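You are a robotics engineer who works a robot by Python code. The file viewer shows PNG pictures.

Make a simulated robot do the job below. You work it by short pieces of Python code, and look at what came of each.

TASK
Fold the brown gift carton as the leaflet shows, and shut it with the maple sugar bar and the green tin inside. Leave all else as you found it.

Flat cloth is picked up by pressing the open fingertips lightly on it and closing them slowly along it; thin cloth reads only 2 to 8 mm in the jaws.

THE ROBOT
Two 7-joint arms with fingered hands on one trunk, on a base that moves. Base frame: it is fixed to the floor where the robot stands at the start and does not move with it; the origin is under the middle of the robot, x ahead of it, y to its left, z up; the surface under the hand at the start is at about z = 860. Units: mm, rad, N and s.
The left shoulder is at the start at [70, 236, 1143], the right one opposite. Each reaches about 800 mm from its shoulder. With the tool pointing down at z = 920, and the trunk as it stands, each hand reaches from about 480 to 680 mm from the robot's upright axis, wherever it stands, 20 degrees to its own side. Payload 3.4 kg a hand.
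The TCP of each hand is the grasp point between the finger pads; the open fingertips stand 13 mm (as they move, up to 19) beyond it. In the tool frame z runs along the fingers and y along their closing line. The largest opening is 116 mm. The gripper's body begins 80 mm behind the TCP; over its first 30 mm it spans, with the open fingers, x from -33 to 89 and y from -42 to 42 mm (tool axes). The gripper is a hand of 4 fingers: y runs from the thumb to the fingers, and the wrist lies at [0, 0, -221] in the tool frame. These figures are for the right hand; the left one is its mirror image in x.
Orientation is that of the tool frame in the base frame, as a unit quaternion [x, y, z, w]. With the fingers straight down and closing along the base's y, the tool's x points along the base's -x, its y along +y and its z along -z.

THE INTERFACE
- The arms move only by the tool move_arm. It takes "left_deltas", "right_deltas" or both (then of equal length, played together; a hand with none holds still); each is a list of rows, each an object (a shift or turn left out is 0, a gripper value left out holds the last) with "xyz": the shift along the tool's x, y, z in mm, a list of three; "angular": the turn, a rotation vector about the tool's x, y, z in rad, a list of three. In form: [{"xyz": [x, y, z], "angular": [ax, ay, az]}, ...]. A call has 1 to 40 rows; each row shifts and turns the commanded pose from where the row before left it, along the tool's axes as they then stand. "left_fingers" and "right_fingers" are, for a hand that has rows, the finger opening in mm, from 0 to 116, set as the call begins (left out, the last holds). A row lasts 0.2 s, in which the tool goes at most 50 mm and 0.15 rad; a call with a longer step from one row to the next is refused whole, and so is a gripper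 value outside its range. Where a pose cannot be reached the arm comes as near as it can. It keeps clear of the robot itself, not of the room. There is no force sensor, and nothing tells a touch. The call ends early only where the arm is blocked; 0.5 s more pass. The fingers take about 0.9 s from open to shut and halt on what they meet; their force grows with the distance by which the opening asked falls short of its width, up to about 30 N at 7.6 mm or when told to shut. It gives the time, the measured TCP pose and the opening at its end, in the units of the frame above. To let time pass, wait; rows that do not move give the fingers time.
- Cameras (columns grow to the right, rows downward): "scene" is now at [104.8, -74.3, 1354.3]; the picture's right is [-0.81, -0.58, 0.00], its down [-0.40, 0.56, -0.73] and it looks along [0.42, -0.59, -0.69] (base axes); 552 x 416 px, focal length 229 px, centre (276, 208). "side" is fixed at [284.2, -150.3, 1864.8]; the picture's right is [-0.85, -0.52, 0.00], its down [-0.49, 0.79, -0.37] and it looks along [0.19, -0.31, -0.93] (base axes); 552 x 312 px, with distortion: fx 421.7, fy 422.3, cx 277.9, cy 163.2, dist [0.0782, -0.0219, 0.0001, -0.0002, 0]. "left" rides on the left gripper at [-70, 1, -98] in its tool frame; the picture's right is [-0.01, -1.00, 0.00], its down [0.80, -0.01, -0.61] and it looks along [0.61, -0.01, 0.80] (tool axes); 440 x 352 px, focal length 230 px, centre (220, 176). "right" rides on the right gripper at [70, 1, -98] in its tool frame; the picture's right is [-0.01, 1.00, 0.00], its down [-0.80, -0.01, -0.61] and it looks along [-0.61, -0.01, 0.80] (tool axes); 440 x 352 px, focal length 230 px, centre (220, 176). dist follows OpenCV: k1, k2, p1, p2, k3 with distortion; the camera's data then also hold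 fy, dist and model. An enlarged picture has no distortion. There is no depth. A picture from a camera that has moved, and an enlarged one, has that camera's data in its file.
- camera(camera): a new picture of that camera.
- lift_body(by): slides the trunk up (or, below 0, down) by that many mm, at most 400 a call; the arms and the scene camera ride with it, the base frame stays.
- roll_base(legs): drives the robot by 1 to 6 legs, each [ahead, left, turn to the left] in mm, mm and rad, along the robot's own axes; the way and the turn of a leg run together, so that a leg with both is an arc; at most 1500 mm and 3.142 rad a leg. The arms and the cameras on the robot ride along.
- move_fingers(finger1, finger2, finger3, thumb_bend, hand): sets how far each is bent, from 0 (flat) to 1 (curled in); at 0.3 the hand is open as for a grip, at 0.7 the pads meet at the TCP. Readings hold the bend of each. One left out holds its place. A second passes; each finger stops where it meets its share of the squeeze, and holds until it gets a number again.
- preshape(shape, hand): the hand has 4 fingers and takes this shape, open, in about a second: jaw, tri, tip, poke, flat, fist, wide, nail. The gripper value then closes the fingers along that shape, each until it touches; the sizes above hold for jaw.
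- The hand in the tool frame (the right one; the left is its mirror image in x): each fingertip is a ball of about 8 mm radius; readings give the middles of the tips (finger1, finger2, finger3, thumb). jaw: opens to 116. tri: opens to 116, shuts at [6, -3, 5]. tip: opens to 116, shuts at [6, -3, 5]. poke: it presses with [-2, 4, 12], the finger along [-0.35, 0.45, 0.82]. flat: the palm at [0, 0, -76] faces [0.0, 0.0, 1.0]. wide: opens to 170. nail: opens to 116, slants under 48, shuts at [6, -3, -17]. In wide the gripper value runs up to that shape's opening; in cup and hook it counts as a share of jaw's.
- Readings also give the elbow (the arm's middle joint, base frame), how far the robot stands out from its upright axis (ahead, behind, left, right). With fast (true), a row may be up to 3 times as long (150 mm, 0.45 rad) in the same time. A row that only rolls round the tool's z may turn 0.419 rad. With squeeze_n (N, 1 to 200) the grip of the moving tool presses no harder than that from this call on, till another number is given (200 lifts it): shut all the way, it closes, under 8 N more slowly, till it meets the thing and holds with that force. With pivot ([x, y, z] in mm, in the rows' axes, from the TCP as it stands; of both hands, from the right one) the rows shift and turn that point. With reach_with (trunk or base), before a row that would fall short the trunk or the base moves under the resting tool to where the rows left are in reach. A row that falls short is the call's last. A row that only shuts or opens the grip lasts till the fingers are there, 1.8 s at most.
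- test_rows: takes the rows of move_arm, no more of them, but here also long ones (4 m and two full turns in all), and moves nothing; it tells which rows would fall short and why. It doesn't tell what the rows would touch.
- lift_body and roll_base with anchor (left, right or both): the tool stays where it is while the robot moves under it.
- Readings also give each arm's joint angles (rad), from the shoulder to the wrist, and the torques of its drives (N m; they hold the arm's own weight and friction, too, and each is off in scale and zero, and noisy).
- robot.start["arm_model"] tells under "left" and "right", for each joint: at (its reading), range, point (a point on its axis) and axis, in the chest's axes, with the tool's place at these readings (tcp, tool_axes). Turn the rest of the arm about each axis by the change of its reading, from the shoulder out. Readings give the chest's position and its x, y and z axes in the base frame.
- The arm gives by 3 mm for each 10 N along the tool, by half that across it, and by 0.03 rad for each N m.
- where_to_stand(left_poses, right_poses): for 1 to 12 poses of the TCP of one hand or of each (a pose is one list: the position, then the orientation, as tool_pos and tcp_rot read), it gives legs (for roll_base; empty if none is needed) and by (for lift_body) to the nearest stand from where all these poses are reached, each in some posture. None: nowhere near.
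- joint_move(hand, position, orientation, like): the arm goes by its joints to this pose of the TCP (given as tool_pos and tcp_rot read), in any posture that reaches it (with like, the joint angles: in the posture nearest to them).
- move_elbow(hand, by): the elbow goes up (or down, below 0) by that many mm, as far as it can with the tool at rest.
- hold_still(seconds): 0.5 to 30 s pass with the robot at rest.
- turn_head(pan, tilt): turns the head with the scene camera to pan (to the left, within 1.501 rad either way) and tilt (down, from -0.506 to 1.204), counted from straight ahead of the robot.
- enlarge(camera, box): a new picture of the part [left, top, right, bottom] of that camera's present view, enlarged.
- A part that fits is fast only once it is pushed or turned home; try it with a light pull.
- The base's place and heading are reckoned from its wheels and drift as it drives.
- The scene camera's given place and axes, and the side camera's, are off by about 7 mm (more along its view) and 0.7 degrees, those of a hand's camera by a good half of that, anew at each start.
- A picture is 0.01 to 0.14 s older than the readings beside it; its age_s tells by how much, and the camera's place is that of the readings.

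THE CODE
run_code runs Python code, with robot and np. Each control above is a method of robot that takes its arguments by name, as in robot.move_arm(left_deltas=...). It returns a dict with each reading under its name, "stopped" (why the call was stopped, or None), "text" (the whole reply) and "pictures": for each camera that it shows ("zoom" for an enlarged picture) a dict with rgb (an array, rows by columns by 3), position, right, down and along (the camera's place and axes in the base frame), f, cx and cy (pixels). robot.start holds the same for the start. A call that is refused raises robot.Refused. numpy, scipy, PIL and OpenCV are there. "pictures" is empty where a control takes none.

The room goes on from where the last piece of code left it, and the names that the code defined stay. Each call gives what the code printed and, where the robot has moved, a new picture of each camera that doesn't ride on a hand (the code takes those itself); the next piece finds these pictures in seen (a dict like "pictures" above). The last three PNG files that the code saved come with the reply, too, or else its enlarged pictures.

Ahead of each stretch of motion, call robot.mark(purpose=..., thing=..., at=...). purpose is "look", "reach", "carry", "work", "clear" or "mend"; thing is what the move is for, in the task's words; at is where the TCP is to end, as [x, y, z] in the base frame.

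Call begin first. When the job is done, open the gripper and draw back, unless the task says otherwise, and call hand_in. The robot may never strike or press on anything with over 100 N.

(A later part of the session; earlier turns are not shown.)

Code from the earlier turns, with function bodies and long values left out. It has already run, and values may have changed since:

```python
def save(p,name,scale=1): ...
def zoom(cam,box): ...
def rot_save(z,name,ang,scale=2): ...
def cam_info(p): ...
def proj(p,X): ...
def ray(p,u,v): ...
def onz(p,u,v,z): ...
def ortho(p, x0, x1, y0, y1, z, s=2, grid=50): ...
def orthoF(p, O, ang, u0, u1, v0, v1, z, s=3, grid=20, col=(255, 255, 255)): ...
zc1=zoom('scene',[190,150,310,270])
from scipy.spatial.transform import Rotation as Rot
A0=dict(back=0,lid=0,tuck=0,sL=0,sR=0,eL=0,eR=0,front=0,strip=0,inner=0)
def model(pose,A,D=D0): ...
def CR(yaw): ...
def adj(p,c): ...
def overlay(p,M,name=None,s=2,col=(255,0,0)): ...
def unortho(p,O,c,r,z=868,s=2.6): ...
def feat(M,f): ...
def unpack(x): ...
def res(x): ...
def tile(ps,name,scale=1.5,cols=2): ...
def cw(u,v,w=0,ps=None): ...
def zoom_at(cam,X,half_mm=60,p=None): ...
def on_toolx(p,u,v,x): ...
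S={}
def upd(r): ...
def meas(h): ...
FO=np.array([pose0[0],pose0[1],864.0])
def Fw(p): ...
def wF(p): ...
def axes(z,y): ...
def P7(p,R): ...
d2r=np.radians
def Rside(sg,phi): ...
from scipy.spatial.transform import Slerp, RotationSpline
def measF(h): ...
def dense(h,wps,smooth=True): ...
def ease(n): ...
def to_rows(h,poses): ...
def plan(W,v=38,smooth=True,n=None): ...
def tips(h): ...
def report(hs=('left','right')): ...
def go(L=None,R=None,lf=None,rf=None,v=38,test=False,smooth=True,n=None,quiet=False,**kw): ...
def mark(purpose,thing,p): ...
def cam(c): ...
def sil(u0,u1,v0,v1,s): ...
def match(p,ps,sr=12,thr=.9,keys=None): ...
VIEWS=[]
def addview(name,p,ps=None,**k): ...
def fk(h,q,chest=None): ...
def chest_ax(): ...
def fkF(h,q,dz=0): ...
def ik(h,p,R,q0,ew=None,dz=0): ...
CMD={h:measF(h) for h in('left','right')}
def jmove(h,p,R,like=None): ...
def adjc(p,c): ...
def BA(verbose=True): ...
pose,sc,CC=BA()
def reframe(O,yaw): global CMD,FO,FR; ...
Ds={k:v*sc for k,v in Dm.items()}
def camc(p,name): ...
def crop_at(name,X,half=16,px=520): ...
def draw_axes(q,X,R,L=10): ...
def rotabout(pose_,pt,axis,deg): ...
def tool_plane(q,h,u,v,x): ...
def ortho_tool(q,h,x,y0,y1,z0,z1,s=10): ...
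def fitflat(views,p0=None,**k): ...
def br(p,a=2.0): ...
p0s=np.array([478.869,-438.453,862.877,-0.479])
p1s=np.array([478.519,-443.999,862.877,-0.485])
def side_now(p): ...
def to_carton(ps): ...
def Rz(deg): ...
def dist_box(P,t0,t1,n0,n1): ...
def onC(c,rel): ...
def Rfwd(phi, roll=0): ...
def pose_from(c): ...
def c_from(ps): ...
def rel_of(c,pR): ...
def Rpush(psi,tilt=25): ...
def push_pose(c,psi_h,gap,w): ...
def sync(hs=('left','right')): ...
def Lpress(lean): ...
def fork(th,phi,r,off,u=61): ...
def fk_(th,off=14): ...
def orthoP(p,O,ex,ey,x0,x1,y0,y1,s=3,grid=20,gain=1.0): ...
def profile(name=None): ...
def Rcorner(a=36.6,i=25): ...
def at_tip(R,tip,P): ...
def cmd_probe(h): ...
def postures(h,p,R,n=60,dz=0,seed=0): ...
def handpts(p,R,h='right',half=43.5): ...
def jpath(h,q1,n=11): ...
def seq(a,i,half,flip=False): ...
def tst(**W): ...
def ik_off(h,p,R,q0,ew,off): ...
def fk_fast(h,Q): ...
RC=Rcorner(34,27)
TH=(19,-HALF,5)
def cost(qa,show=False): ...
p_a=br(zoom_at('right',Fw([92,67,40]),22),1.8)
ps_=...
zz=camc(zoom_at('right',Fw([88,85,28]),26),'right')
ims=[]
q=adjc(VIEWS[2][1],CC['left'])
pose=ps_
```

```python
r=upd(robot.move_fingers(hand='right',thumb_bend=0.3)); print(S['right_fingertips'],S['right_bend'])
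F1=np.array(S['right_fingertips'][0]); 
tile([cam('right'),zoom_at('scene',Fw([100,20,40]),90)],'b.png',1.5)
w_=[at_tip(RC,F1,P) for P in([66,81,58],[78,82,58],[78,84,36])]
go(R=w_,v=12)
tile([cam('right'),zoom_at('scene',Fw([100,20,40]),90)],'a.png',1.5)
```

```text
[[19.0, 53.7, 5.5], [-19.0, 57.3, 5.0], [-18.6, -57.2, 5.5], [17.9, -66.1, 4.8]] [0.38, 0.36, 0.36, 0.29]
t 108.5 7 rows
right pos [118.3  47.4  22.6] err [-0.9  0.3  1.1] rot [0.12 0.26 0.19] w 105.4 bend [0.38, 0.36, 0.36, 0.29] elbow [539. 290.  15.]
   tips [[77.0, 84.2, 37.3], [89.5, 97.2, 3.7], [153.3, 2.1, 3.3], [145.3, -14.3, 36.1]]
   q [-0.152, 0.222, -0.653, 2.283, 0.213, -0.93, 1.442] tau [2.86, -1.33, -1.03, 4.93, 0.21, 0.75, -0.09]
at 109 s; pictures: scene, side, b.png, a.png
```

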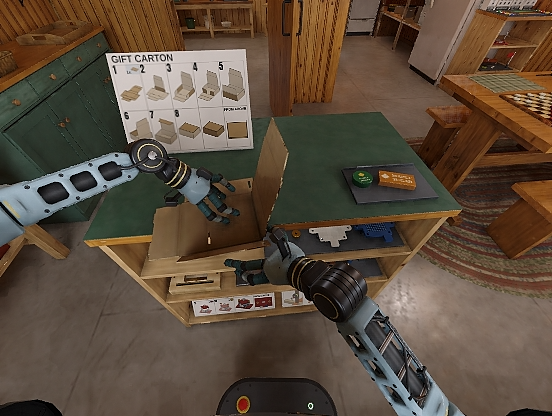

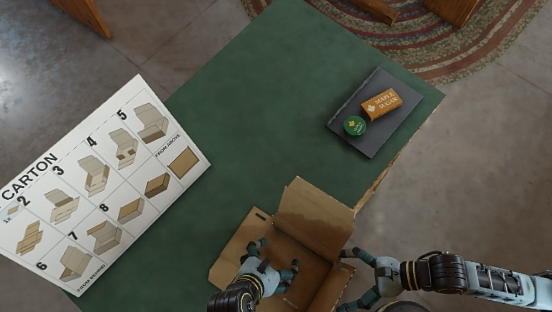

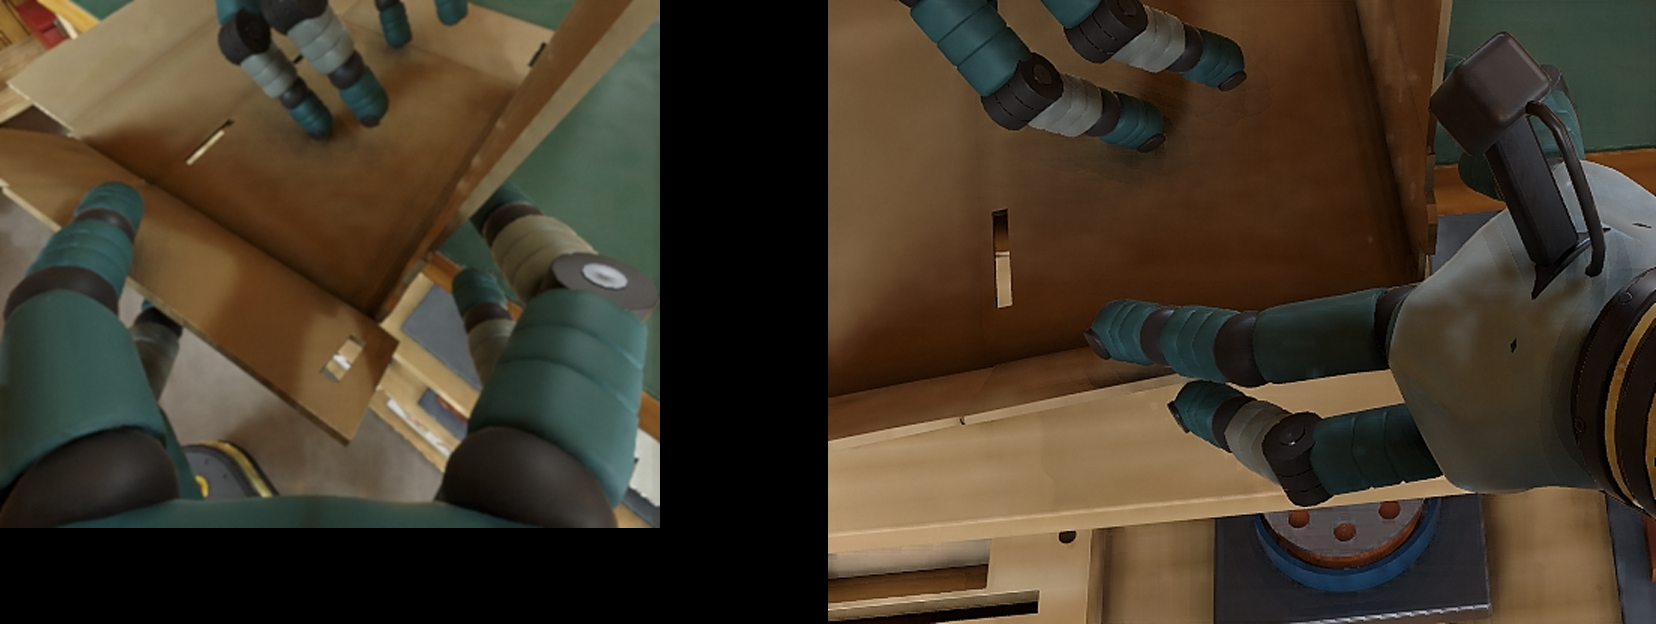

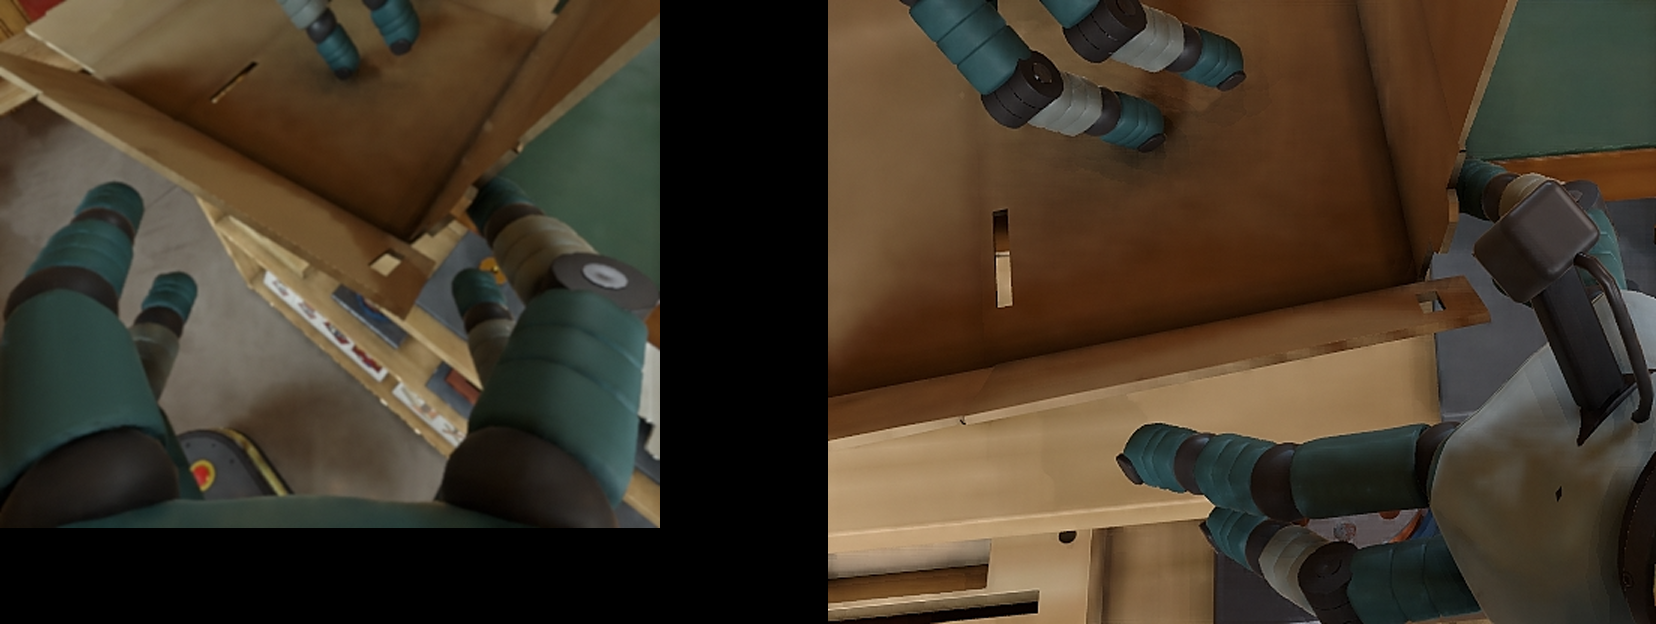

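```python
mark('work','brown gift carton',at_tip(RC,F1,[37,75.5,52])[0])
go(R=[at_tip(RC,F1,P) for P in([60,82,35],[46,78,46],[37,75.5,52])],v=10)
tile([br(zoom_at('scene',Fw([92,67,38]),25),1.8),br(zoom_at('right',Fw([92,67,40]),22),1.8),profile()[0][:600]],'a.png',1,3)
```

```text
t 110.7 8 rows
right pos [80.1 38.7 38. ] err [1.8 0.2 0.5] rot [0.12 0.15 0.36] w 106.4 bend [0.38, 0.36, 0.36, 0.2] elbow [493. 273.  11.]
   tips [[38.6, 75.4, 52.6], [51.1, 88.4, 19.0], [115.2, -6.5, 18.8], [108.5, -23.9, 51.1]]
   q [-0.002, 0.127, -0.646, 2.173, 0.25, -1.0, 1.438] tau [5.71, -3.55, 0.17, 5.88, 0.18, 1.19, -0.06]
at 111 s; pictures: scene, side, a.png
```

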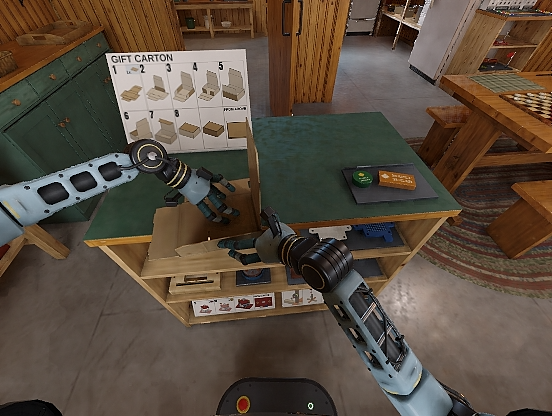

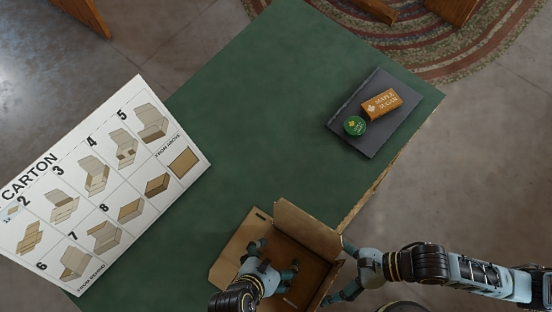

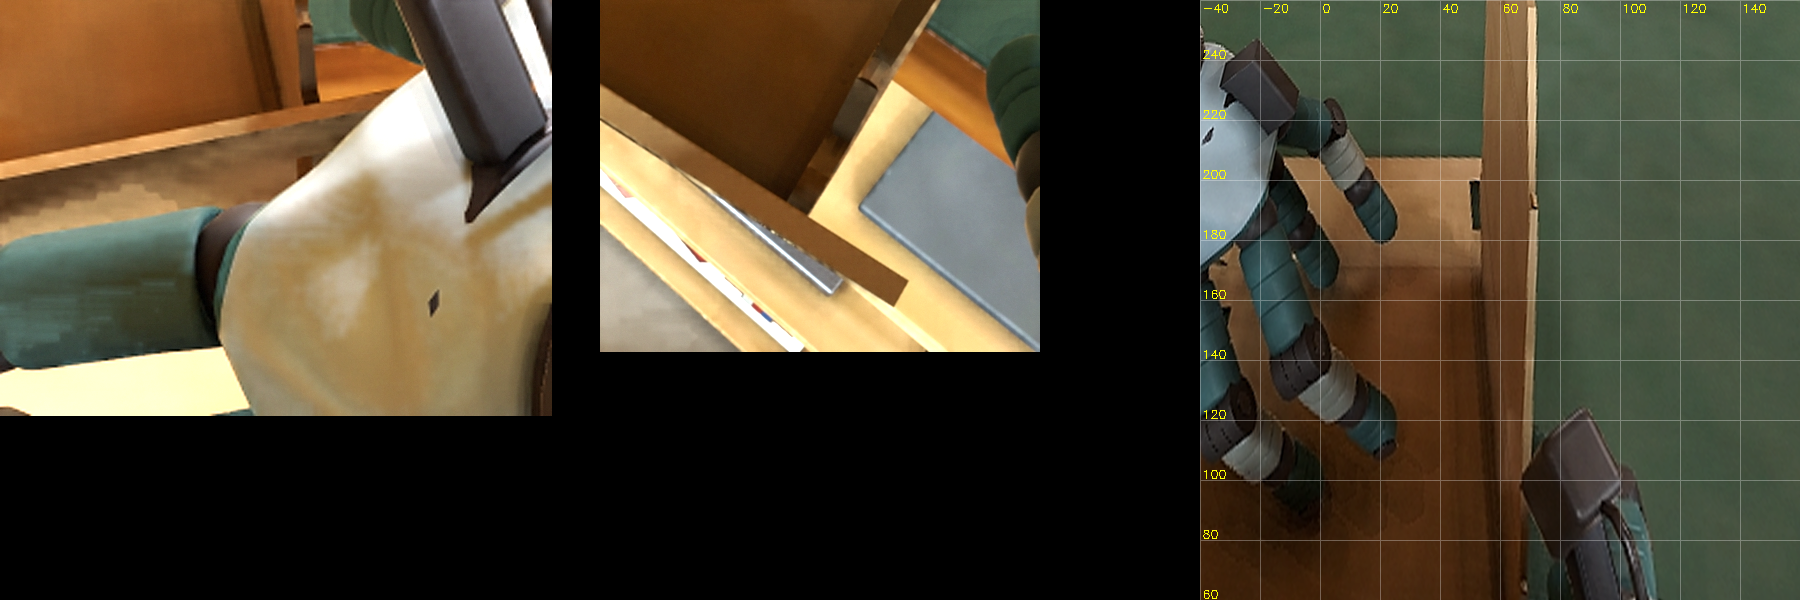

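```python
go(R=[at_tip(RC,F1,[23,74.8,52])],v=4.5)
print(S['right_fingertips'])
tile([br(zoom_at('scene',Fw([88,67,45]),25),1.8),br(zoom_at('right',Fw([90,67,45]),22),1.8)],'a.png',1.5)
```

```text
t 112.6 6 rows
right pos [66.1 39.4 39.6] err [1.9 1.5 2.1] rot [0.15 0.23 0.48] w 106.2 bend [0.38, 0.36, 0.36, 0.2] elbow [478. 274.   9.]
   tips [[24.6, 75.9, 54.3], [37.1, 89.0, 20.7], [101.4, -5.7, 20.3], [93.9, -23.9, 53.2]]
   q [0.047, 0.122, -0.642, 2.128, 0.278, -0.993, 1.438] tau [6.88, -3.11, 0.25, 5.31, 0.01, 1.43, 0.04]
[[19.0, 53.7, 5.5], [-19.0, 57.3, 5.0], [-18.6, -57.2, 5.5], [18.2, -67.8, 5.2]]
at 113 s; pictures: scene, side, a.png
```

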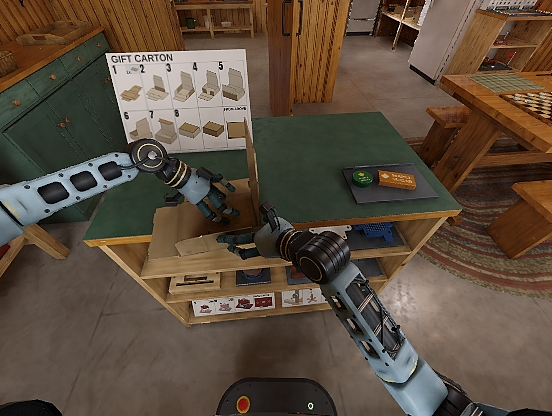

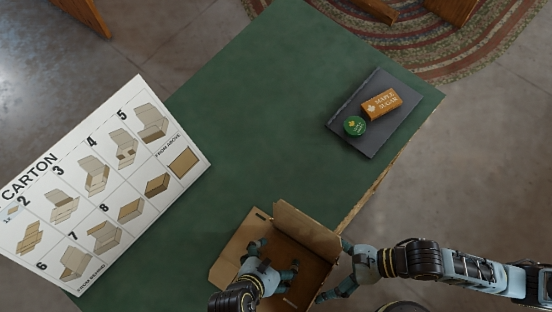

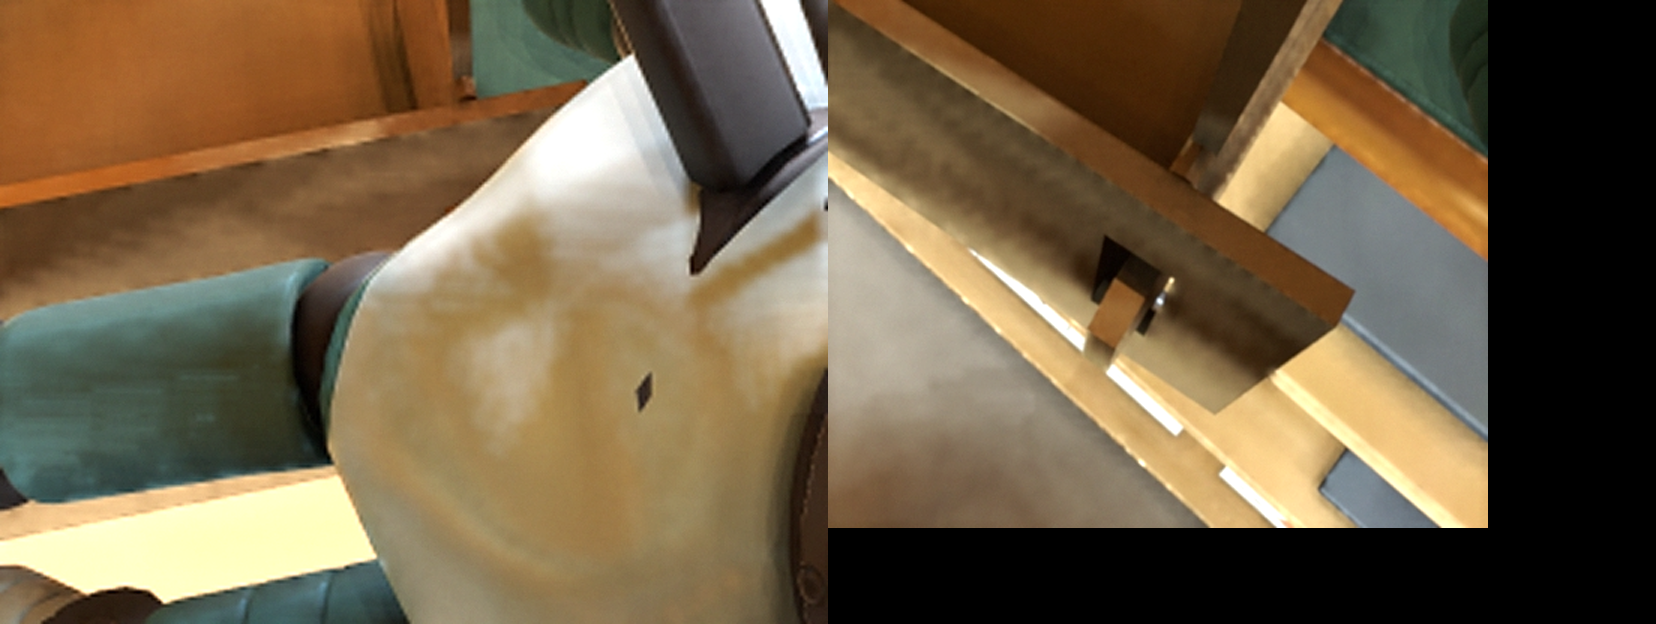

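```python
go(R=[at_tip(RC,F1,[16,74.8,52])],v=3.6)
print(S['right_fingertips'])
im1=br(zoom_at('right',Fw([90,67,45]),22),1.8)
go(R=[at_tip(RC,F1,[19,82,52])],v=4)
im2=br(zoom_at('right',Fw([90,67,45]),22),1.8)
tile([im1,im2],'a.png',1.8)
```

```text
t 113.6 2 rows
right pos [62.2 38.  38.3] err [4.9 0.1 0.8] rot [0.   0.41 1.22] w 109.5 bend [0.39, 0.36, 0.36, 0.17] elbow [472. 280.  12.]
   tips [[21.0, 74.8, 53.1], [32.4, 87.2, 19.3], [97.9, -6.7, 19.0], [94.6, -26.2, 52.3]]
   q [0.07, 0.12, -0.639, 2.105, 0.304, -0.991, 1.426] tau [7.92, -3.8, 1.7, 4.75, -0.29, 1.87, 0.21]
[[18.6, 53.9, 4.5], [-19.0, 57.3, 5.0], [-18.6, -57.2, 5.5], [17.5, -71.1, 3.0]]
t 114.5 2 rows
right pos [62.6 41.3 38.3] err [ 2.4 -3.7  0.8] rot [0.29 0.27 0.92] w 109.3 bend [0.39, 0.36, 0.36, 0.15] elbow [477. 277.  15.]
   tips [[21.5, 77.2, 53.4], [33.2, 90.8, 19.5], [98.2, -3.5, 18.9], [94.8, -23.9, 52.9]]
   q [0.063, 0.129, -0.63, 2.117, 0.304, -0.993, 1.426] tau [6.38, -2.32, 3.68, 5.49, -0.95, 1.17, 0.18]
at 115 s; pictures: scene, side, a.png
```

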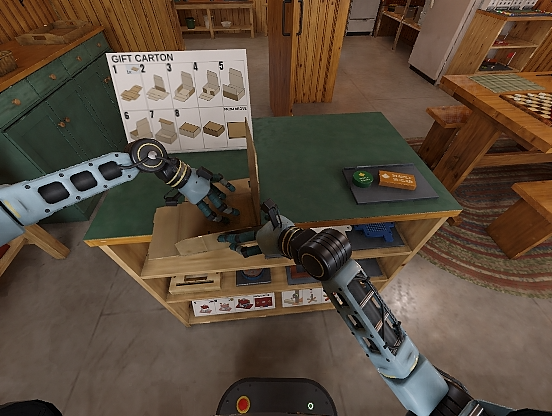

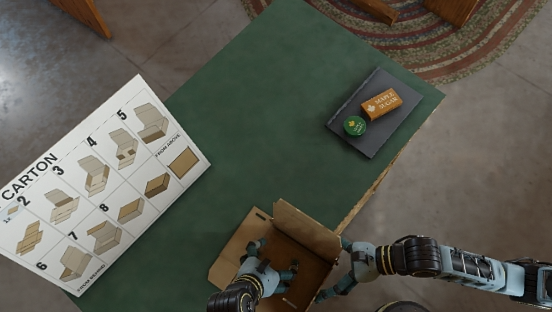

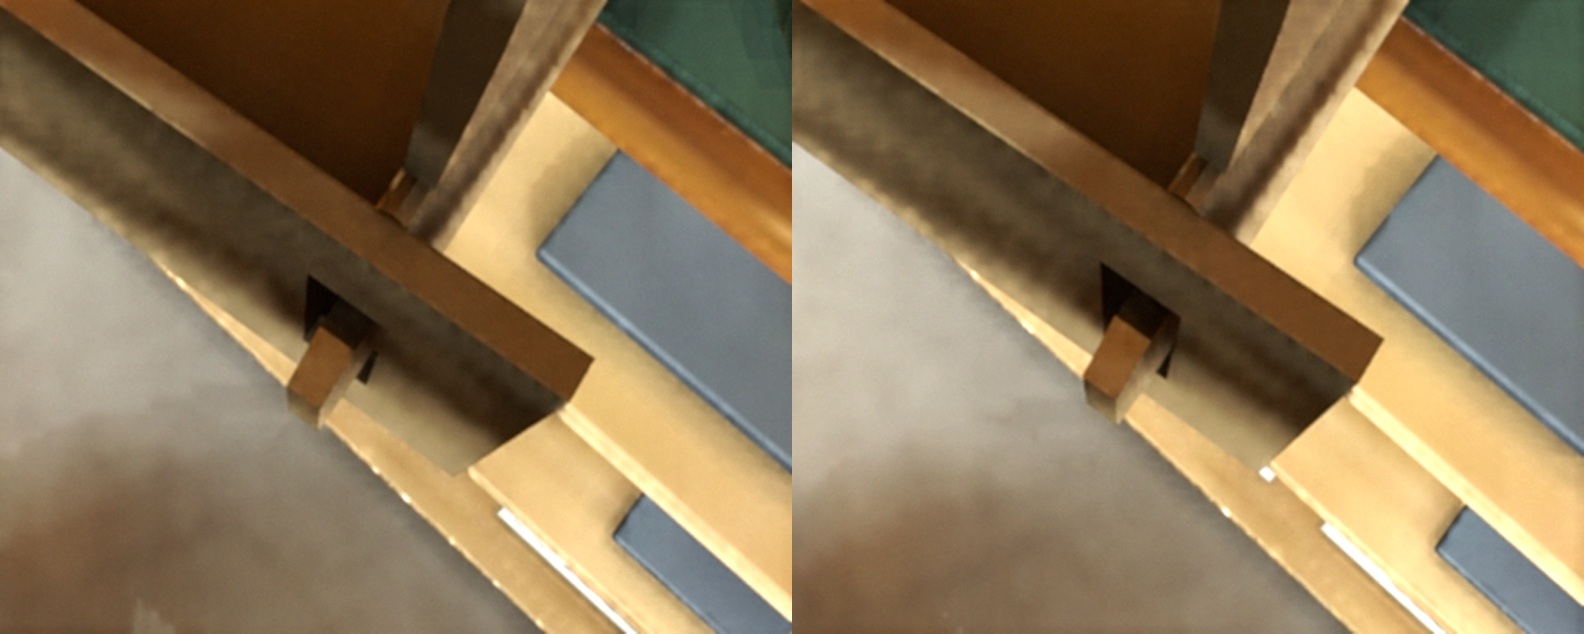

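```python
mark('clear','brown gift carton',at_tip(RC,F1,[33,86,52])[0])
go(R=[at_tip(RC,F1,[25,84,52]),at_tip(RC,F1,[33,86,52])],v=4)
im2=br(zoom_at('right',Fw([90,67,45]),22),1.8)
tile([im2,cam('right')],'a.png',1.8)
```

```text
t 116.9 6 rows
right pos [75.9 49.2 37.8] err [1.7 0.1 0.3] rot [0.21 0.18 0.3 ] w 102.4 bend [0.4, 0.36, 0.36, 0.16] elbow [490. 283.  13.]
   tips [[37.2, 84.9, 52.3], [47.0, 98.9, 18.9], [111.0, 4.0, 18.5], [100.4, -12.3, 54.5]]
   q [0.017, 0.155, -0.623, 2.171, 0.293, -0.997, 1.433] tau [6.2, -2.02, 1.6, 5.54, -0.06, 1.27, 0.07]
at 117 s; pictures: scene, side, a.png
```

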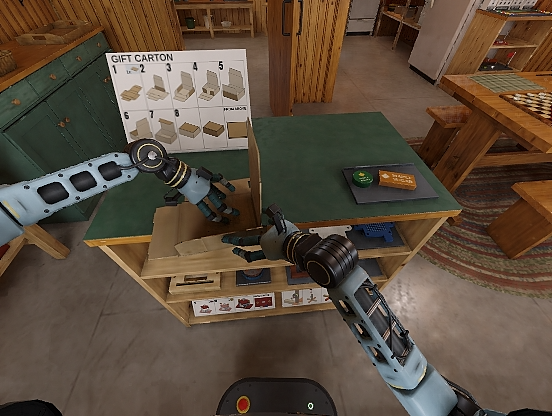

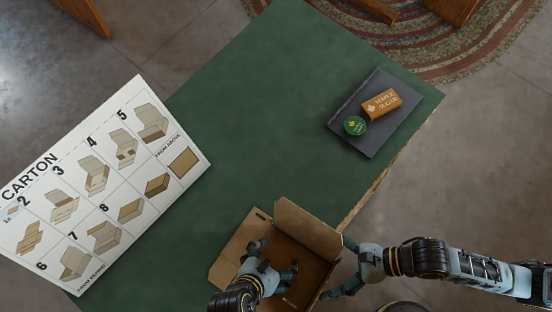

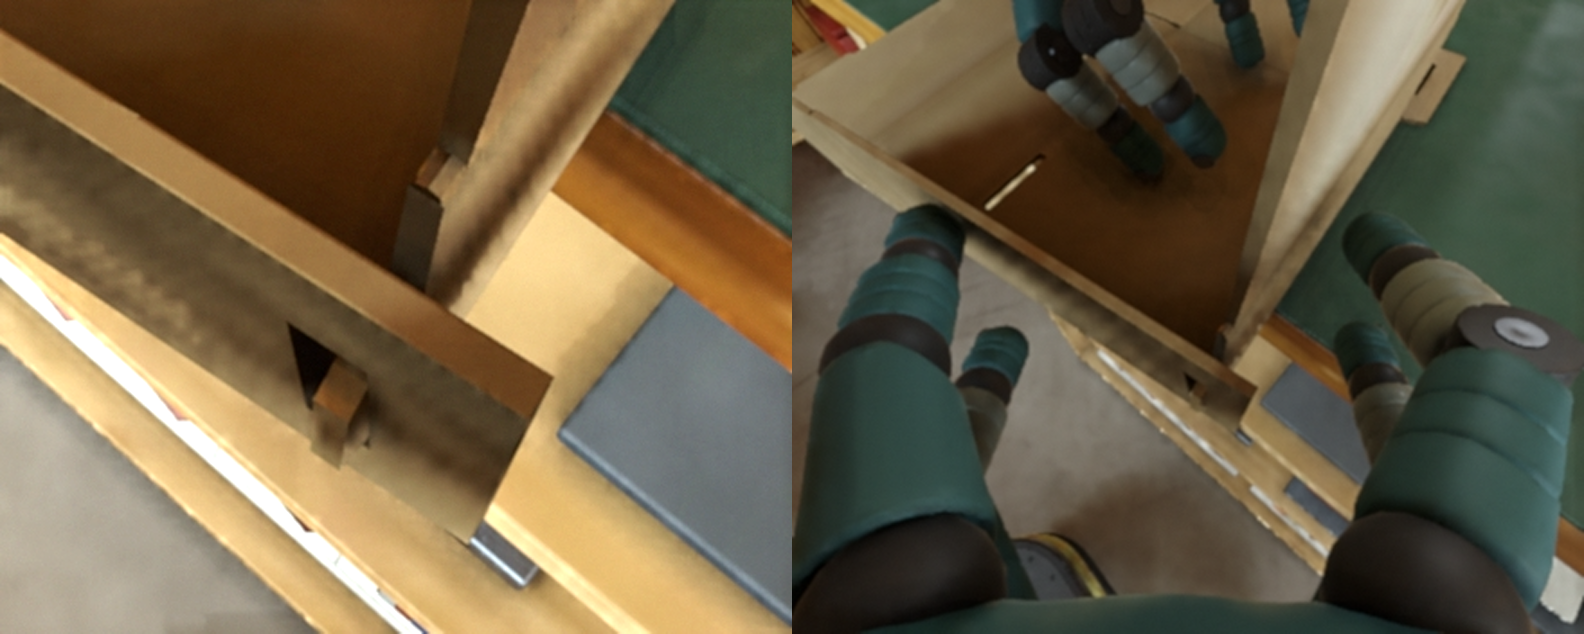

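```python
def mF(A,c=(0,0,0),w=2.3): return {k:np.array([Fw(x) for x in P]) for k,P in model([c[0],c[1],w,np.pi/2-d2r(c[2])],{**A0,**A},Ds).items()}
T=tips('right'); print(T, S['right_fingertips'])
za=camc(zoom_at('right',Fw(T[3]),25),'right'); zb=camc(zoom_at('scene',Fw([90,-50,45]),70),'scene'); zc_=camc(cam('right'),'right')
Mx=mF(dict(back=88,sR=84,lid=3))
tile([br(za,1.8),overlay(zb,Mx,s=1),overlay(zc_,Mx,s=1),br(zoom_at('side',Fw([90,0,50]),70),1.5)],'a.png',1.6)
```

```text
[[ 37.214  84.875  52.344]
 [ 47.032  98.911  18.898]
 [111.045   3.975  18.476]
 [100.382 -12.347  54.495]] [[18.1, 51.4, 4.1], [-19.0, 57.3, 5.0], [-18.6, -57.2, 5.5], [21.7, -64.5, 5.2]]
at 117 s; pictures: a.png
```

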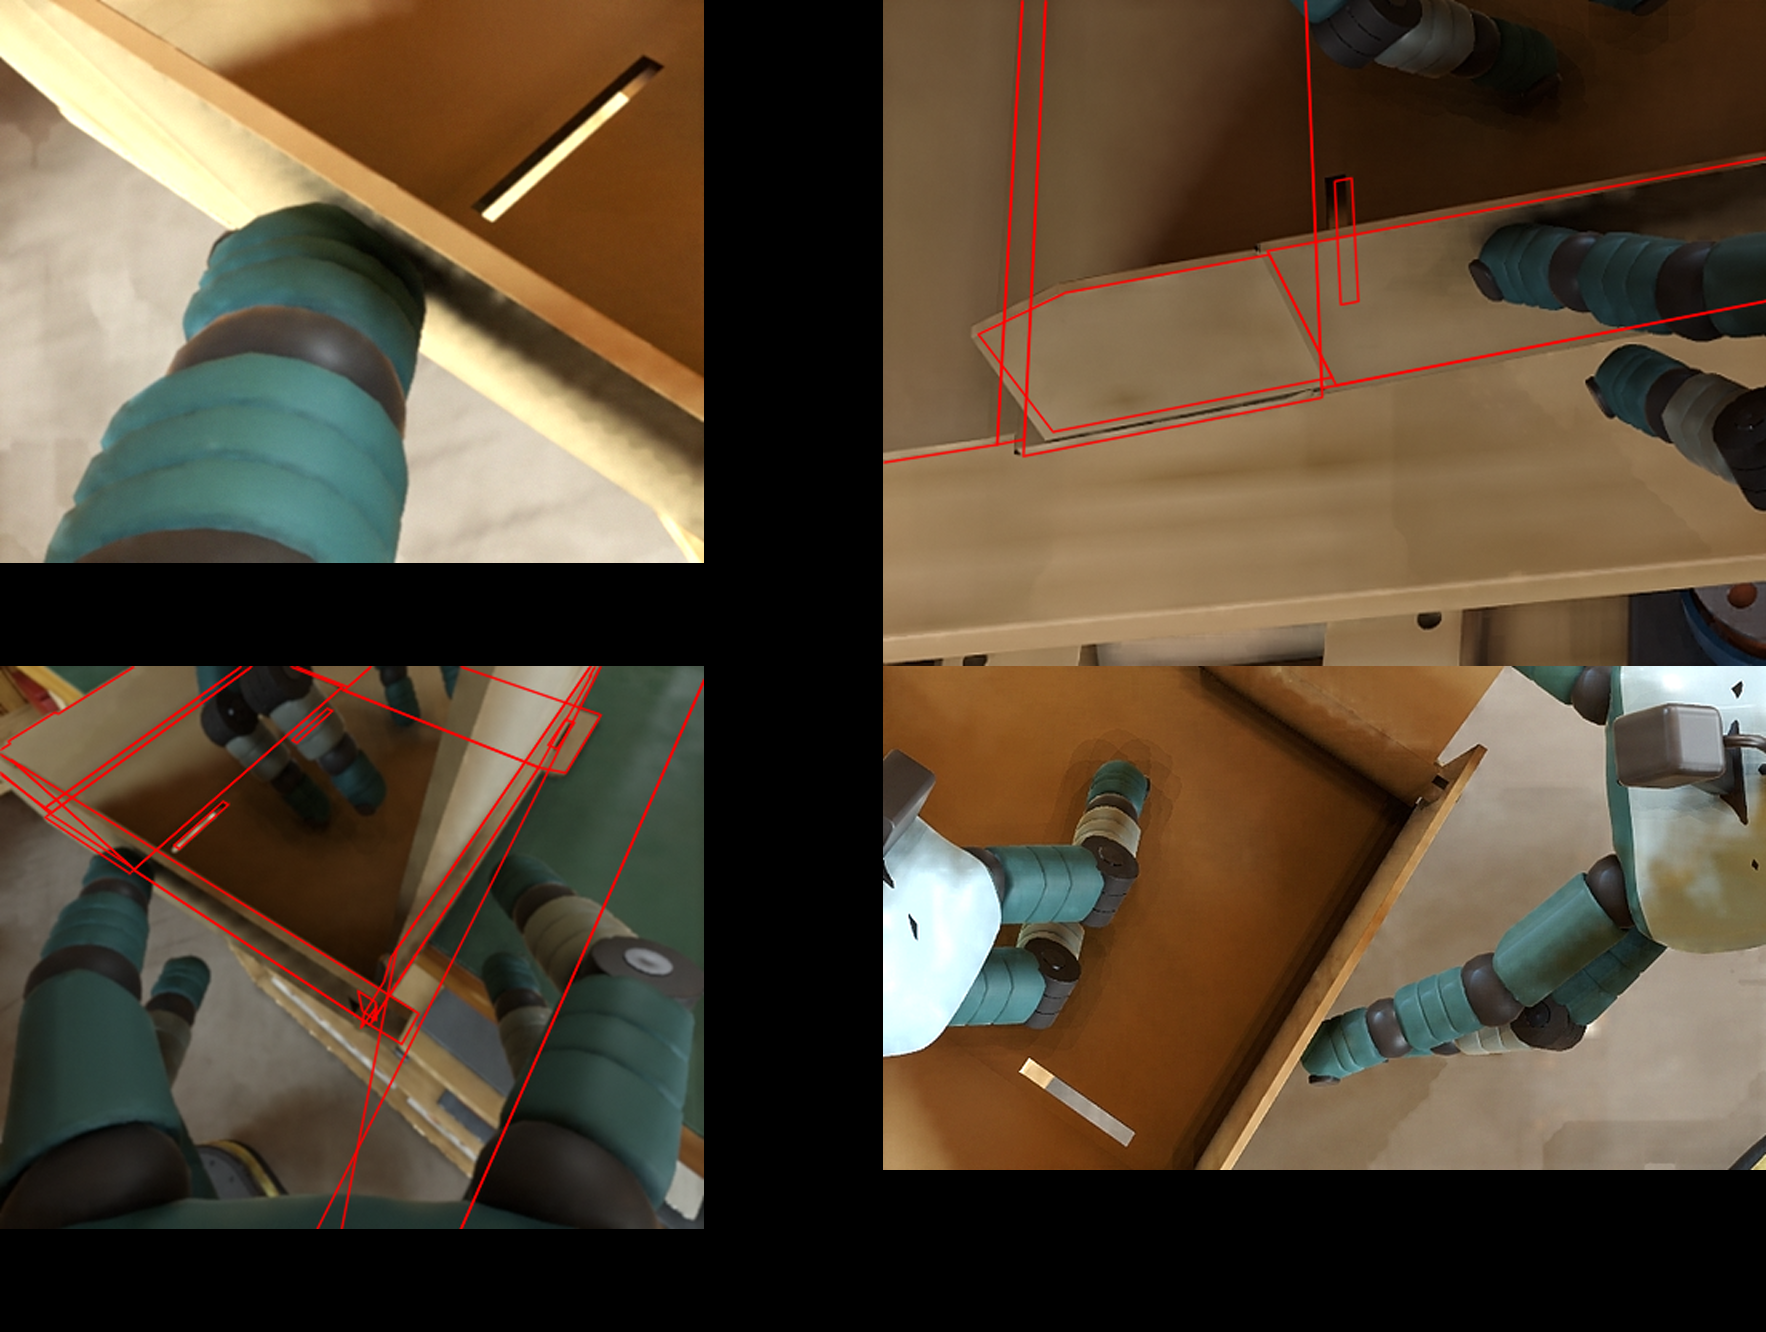

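```python
mark('work','brown gift carton',at_tip(RC,F1,[24,85,52])[0])
go(R=[at_tip(RC,F1,[24,85,52])],v=4.6)
ims=[br(zoom_at('right',Fw([90,67,45]),22),1.8)]; print(S['right_fingertips'],S['right_bend'])
def taus(n=12):
    out=[]
    for _ in range(n): out.append(upd(robot.hold_still(seconds=0.5))['right_joint torques'])
    return np.mean(out,0)
for k in range(3):
    r=upd(robot.hold_still(seconds=8)); print(S['t'],S['right_fingertips'][3],S['right_bend'],S['right_joint torques'],measF('right')[0])
ims.append(br(zoom_at('right',Fw([90,67,45]),22),1.8)); tile(ims,'a.png',1.6)
```

```text
t 117.9 2 rows
right pos [67.2 47.8 37.6] err [ 1.9 -0.2  0.1] rot [0.18 0.3  1.  ] w 104.4 bend [0.4, 0.36, 0.36, 0.14] elbow [477. 282.  13.]
   tips [[28.1, 83.1, 52.2], [37.6, 97.2, 18.7], [102.8, 3.0, 18.2], [93.5, -15.4, 54.8]]
   q [0.045, 0.15, -0.62, 2.142, 0.319, -0.993, 1.419] tau [7.3, -2.94, 1.97, 5.27, -0.24, 1.75, 0.21]
[[18.1, 51.4, 4.1], [-19.0, 57.3, 5.0], [-18.6, -57.2, 5.5], [22.3, -66.7, 5.2]] [0.4, 0.36, 0.36, 0.14]
125.9 [22.3, -66.7, 5.2] [0.4, 0.36, 0.36, 0.14] [6.65, -3.18, 1.63, 5.58, -0.27, 1.61, 0.22] [67.094 47.698 37.623]
133.9 [22.3, -66.7, 5.2] [0.4, 0.36, 0.36, 0.14] [6.88, -3.36, 1.86, 5.44, -0.29, 1.59, 0.23] [67.098 47.598 37.723]
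141.9 [22.3, -66.7, 5.2] [0.4, 0.36, 0.36, 0.14] [6.73, -2.92, 1.68, 5.45, -0.31, 1.56, 0.24] [66.998 47.594 37.723]
at 142 s; pictures: scene, side, a.png
```

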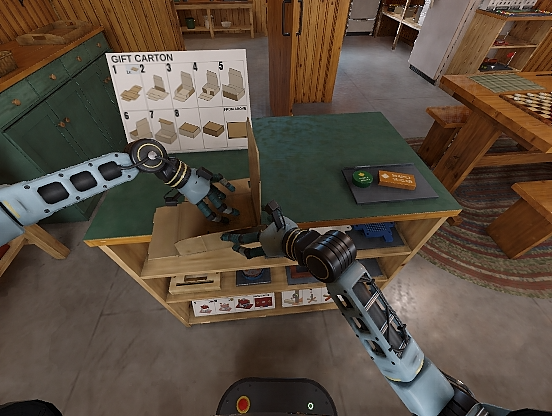

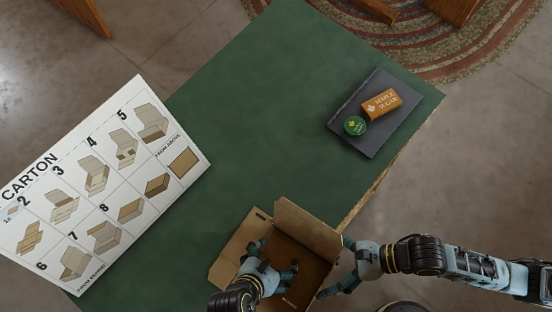

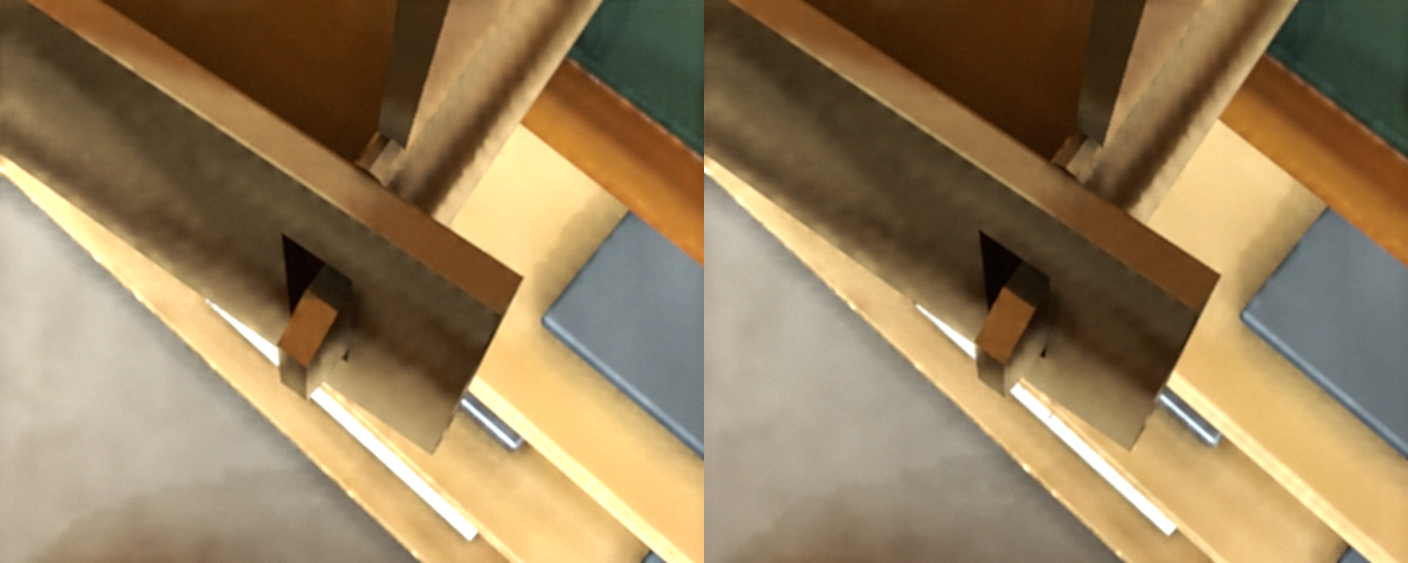

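```python
mark('clear','brown gift carton',at_tip(RC,F1,[35,87,52])[0])
go(R=[at_tip(RC,F1,[35,87,52])],v=4)
print(S['right_fingertips'],S['right_bend'])
tile([br(zoom_at('right',Fw([90,67,45]),22),1.8),br(zoom_at('side',Fw([90,20,50]),60),1.5)],'a.png',1.6)
```

```text
t 143.3 4 rows
right pos [75.  50.4 37.4] err [-1.3  0.4 -0.1] rot [0.21 0.18 0.3 ] w 101.5 bend [0.4, 0.36, 0.36, 0.13] elbow [488. 281.  13.]
   tips [[36.3, 86.1, 51.9], [46.1, 100.2, 18.5], [110.1, 5.2, 18.1], [97.7, -11.2, 54.9]]
   q [0.012, 0.157, -0.62, 2.175, 0.297, -0.997, 1.429] tau [5.39, -1.78, 1.08, 5.23, -0.15, 0.94, 0.0]
[[18.1, 51.4, 4.1], [-19.0, 57.3, 5.0], [-18.6, -57.2, 5.5], [23.1, -63.6, 6.2]] [0.4, 0.36, 0.36, 0.13]
at 143 s; pictures: scene, side, a.png
```

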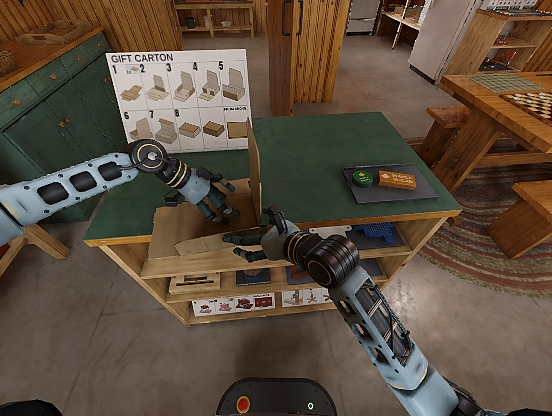

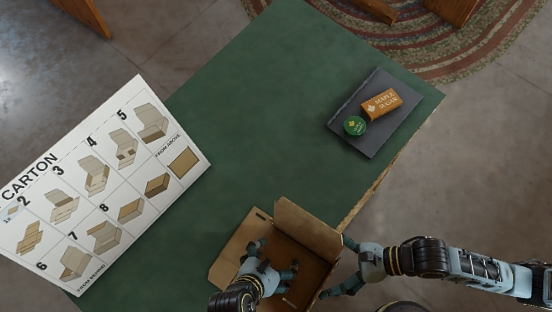

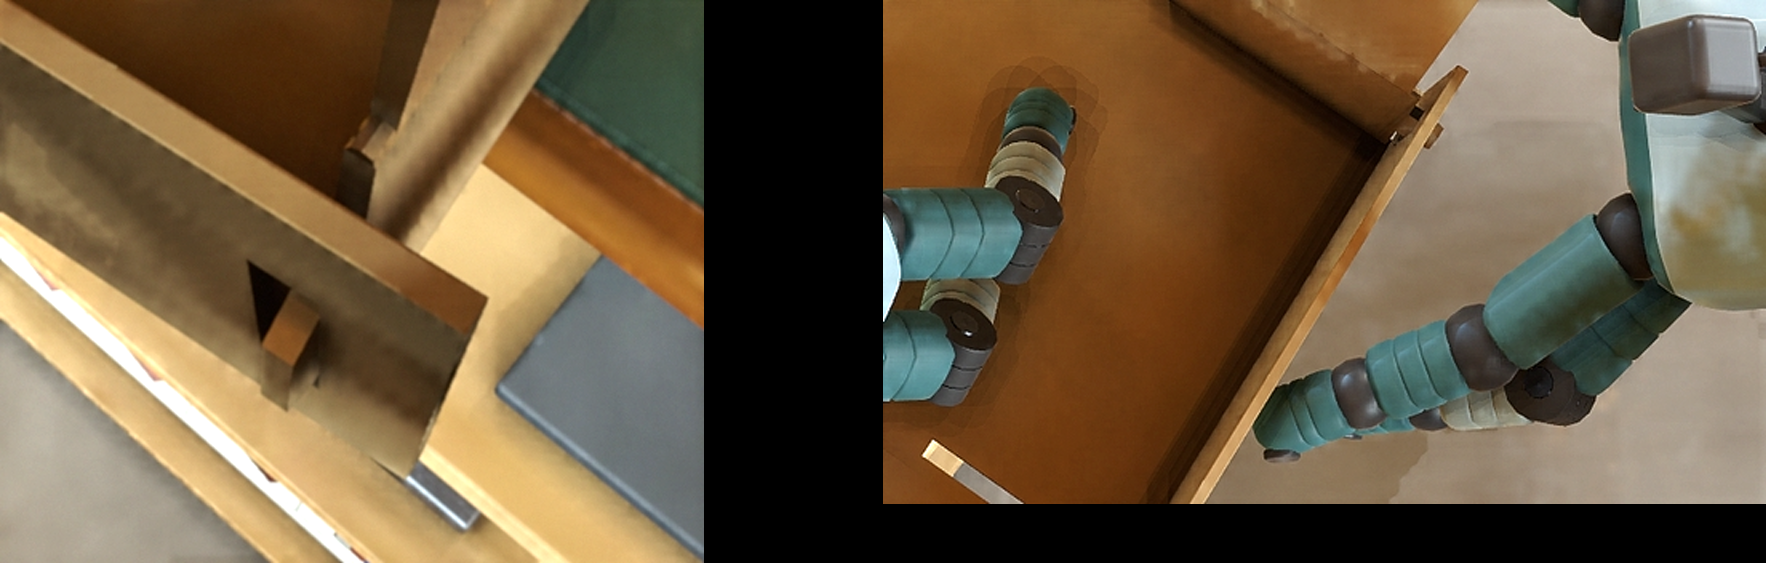

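```python
ims=[]
go(R=[at_tip(RC,F1,[44,85,52])],v=4)
print(S['right_fingertips'],S['right_bend'])
tile([br(zoom_at('right',Fw([90,67,45]),22),1.8),br(zoom_at('side',Fw([90,20,50]),60),1.5)],'a.png',1.6)
```

```text
t 144.8 4 rows
right pos [84.5 47.1 36.6] err [-0.7 -0.9 -0.9] rot [0.21 0.18 0.3 ] w 97.1 bend [0.4, 0.36, 0.36, 0.26] elbow [499. 280.  12.]
   tips [[45.8, 82.8, 51.1], [55.6, 96.9, 17.7], [119.6, 1.9, 17.3], [103.7, -12.7, 56.5]]
   q [-0.017, 0.164, -0.628, 2.204, 0.274, -0.997, 1.436] tau [5.0, -2.6, 0.8, 5.88, -0.07, 0.93, 0.02]
[[18.1, 51.4, 4.1], [-19.0, 57.3, 5.0], [-18.6, -57.2, 5.5], [26.1, -60.1, 6.8]] [0.4, 0.36, 0.36, 0.26]
at 145 s; pictures: scene, side, a.png
```

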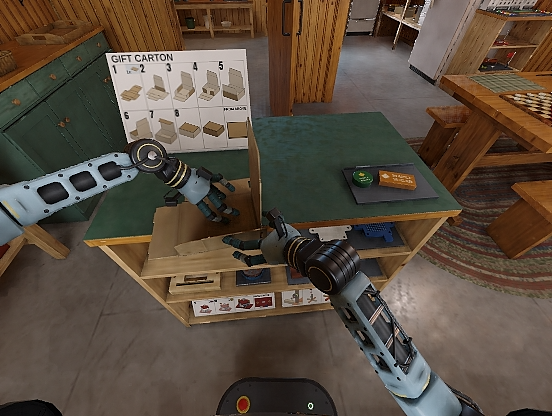

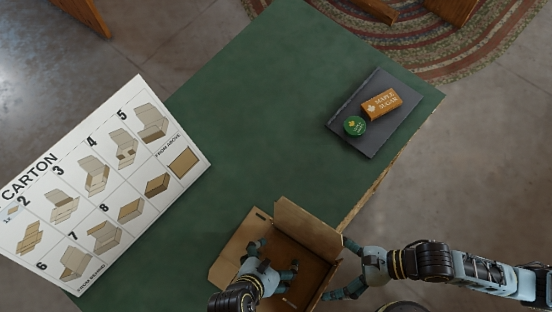

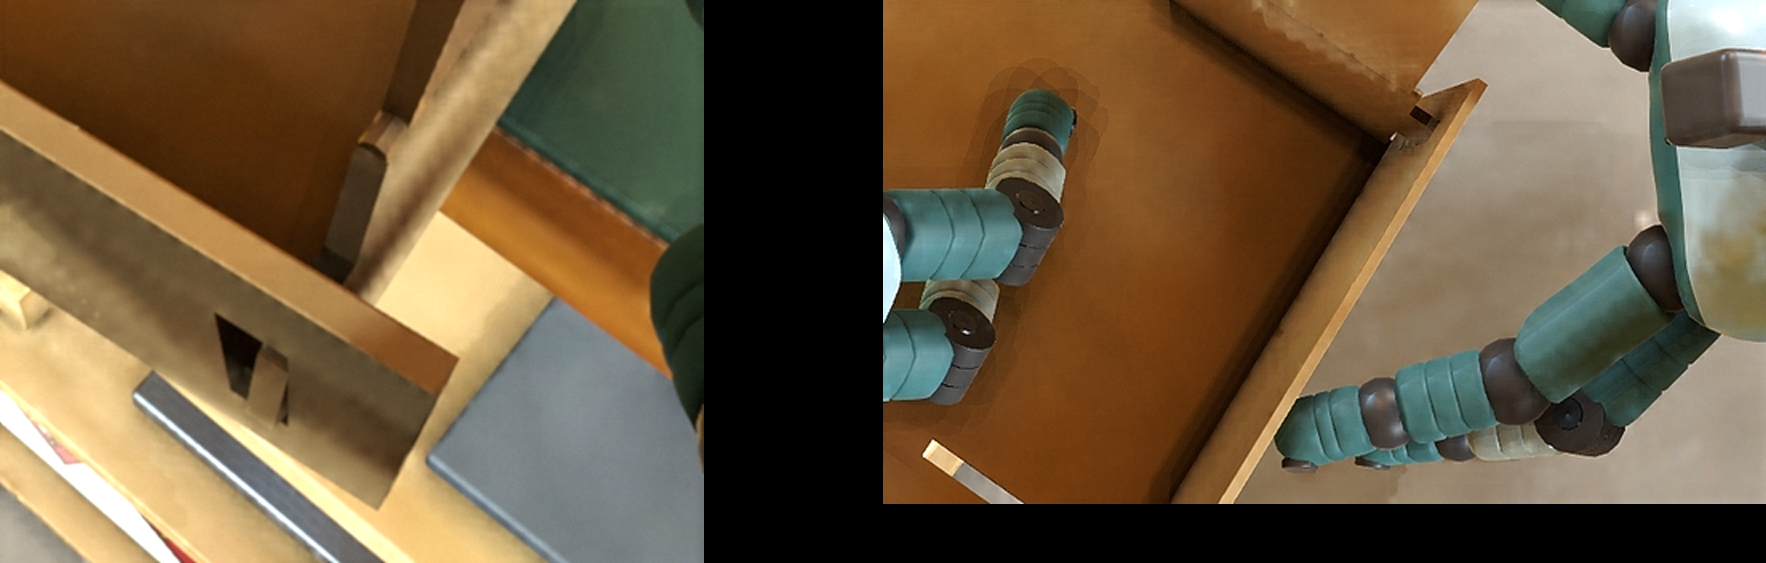

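```python
def Lflat(lean): return axes([0,np.sin(d2r(lean)),-np.cos(d2r(lean))],[0,-np.cos(d2r(lean)),-np.sin(d2r(lean))])
NT=(0,66,5)
def minh(h,wps,half):
    out=plan({h:wps})[h][0]; return [round(float(min(handpts(p,R,h,half)[:4,2]))) for p,R in out]
Rw=[at_tip(RC,F1,[62,100,50]),at_tip(RC,F1,[112,125,40]),at_tip(Rcorner(15,27),(19,0,5),[158,5,26])]
Lw=[(CMD['left'][0]+[0,0,32],CMD['left'][1]),([-38,10,82],Slerp([0,1],Rot.from_matrix([CMD['left'][1],Lflat(32)]))(.55).as_matrix()),at_tip(Lflat(32),NT,[-40,-16,24])]
print(minh('left',Lw,66)); print(tst(L=Lw+[at_tip(Lflat(l),NT,[-40,-16,7]) for l in(32,16,0)]))
def sidepush(al,i,az=15,s=52,v=5,sg=1):
    a=d2r(al); return at_tip(Rcorner(az,i),(19,0,5),[86.3+s*np.cos(a)+9.5*np.sin(a),v,2+s*np.sin(a)-9.5*np.cos(a)])
print(tst(R=Rw+[sidepush(al,i,s=s) for al,i,s in((45,27,46),(70,27,50),(95,33,52),(120,45,52),(140,56,52))]))
```

```text
[17, 34, 39, 43, 44, 45, 45, 44, 42, 40, 37, 33, 29, 26, 24]
every row is in reach
every row is in reach
at 145 s; pictures: scene, side
```

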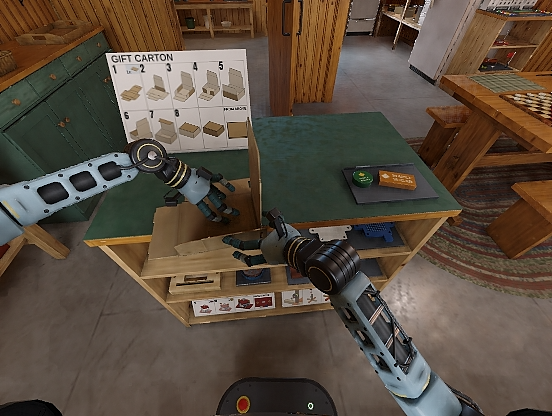

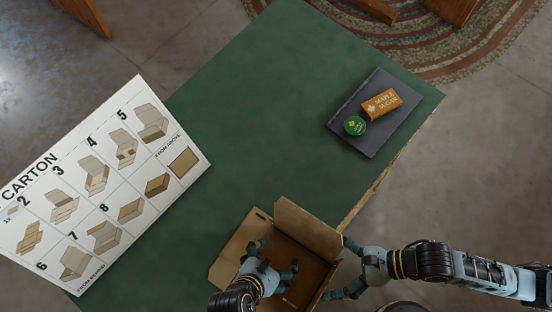

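```python
mark('clear','brown gift carton',Rw[1][0])
go(R=Rw[:2],v=16)
def fitA(views,A,keys,pts):
    pass
z=camc(zoom_at('scene',Fw([60,60,60]),170),'scene'); r_=camc(cam('right'),'right')
tile([orthoP(z,[83,0,0],[0,1,0],[0,0,1],40,240,-10,200,3,20,1.3),orthoP(r_,[0,80.8,0],[1,0,0],[0,0,1],70,160,-10,80,7,10,1.5)],'a.png',1)
```

```text
t 147.2 8 rows
right pos [152.2  88.4  25.7] err [-1.   0.3  0.2] rot [0.15 0.16 0.21] w 90.7 bend [0.41, 0.36, 0.36, 0.31] elbow [576. 327.  29.]
   tips [[113.5, 122.0, 40.8], [123.4, 138.2, 6.7], [187.2, 43.1, 6.4], [168.1, 32.2, 48.4]]
   q [-0.278, 0.389, -0.539, 2.435, 0.328, -0.894, 1.424] tau [1.98, 0.11, 0.43, 5.42, -0.02, 0.84, -0.06]
at 147 s; pictures: scene, side, a.png
```

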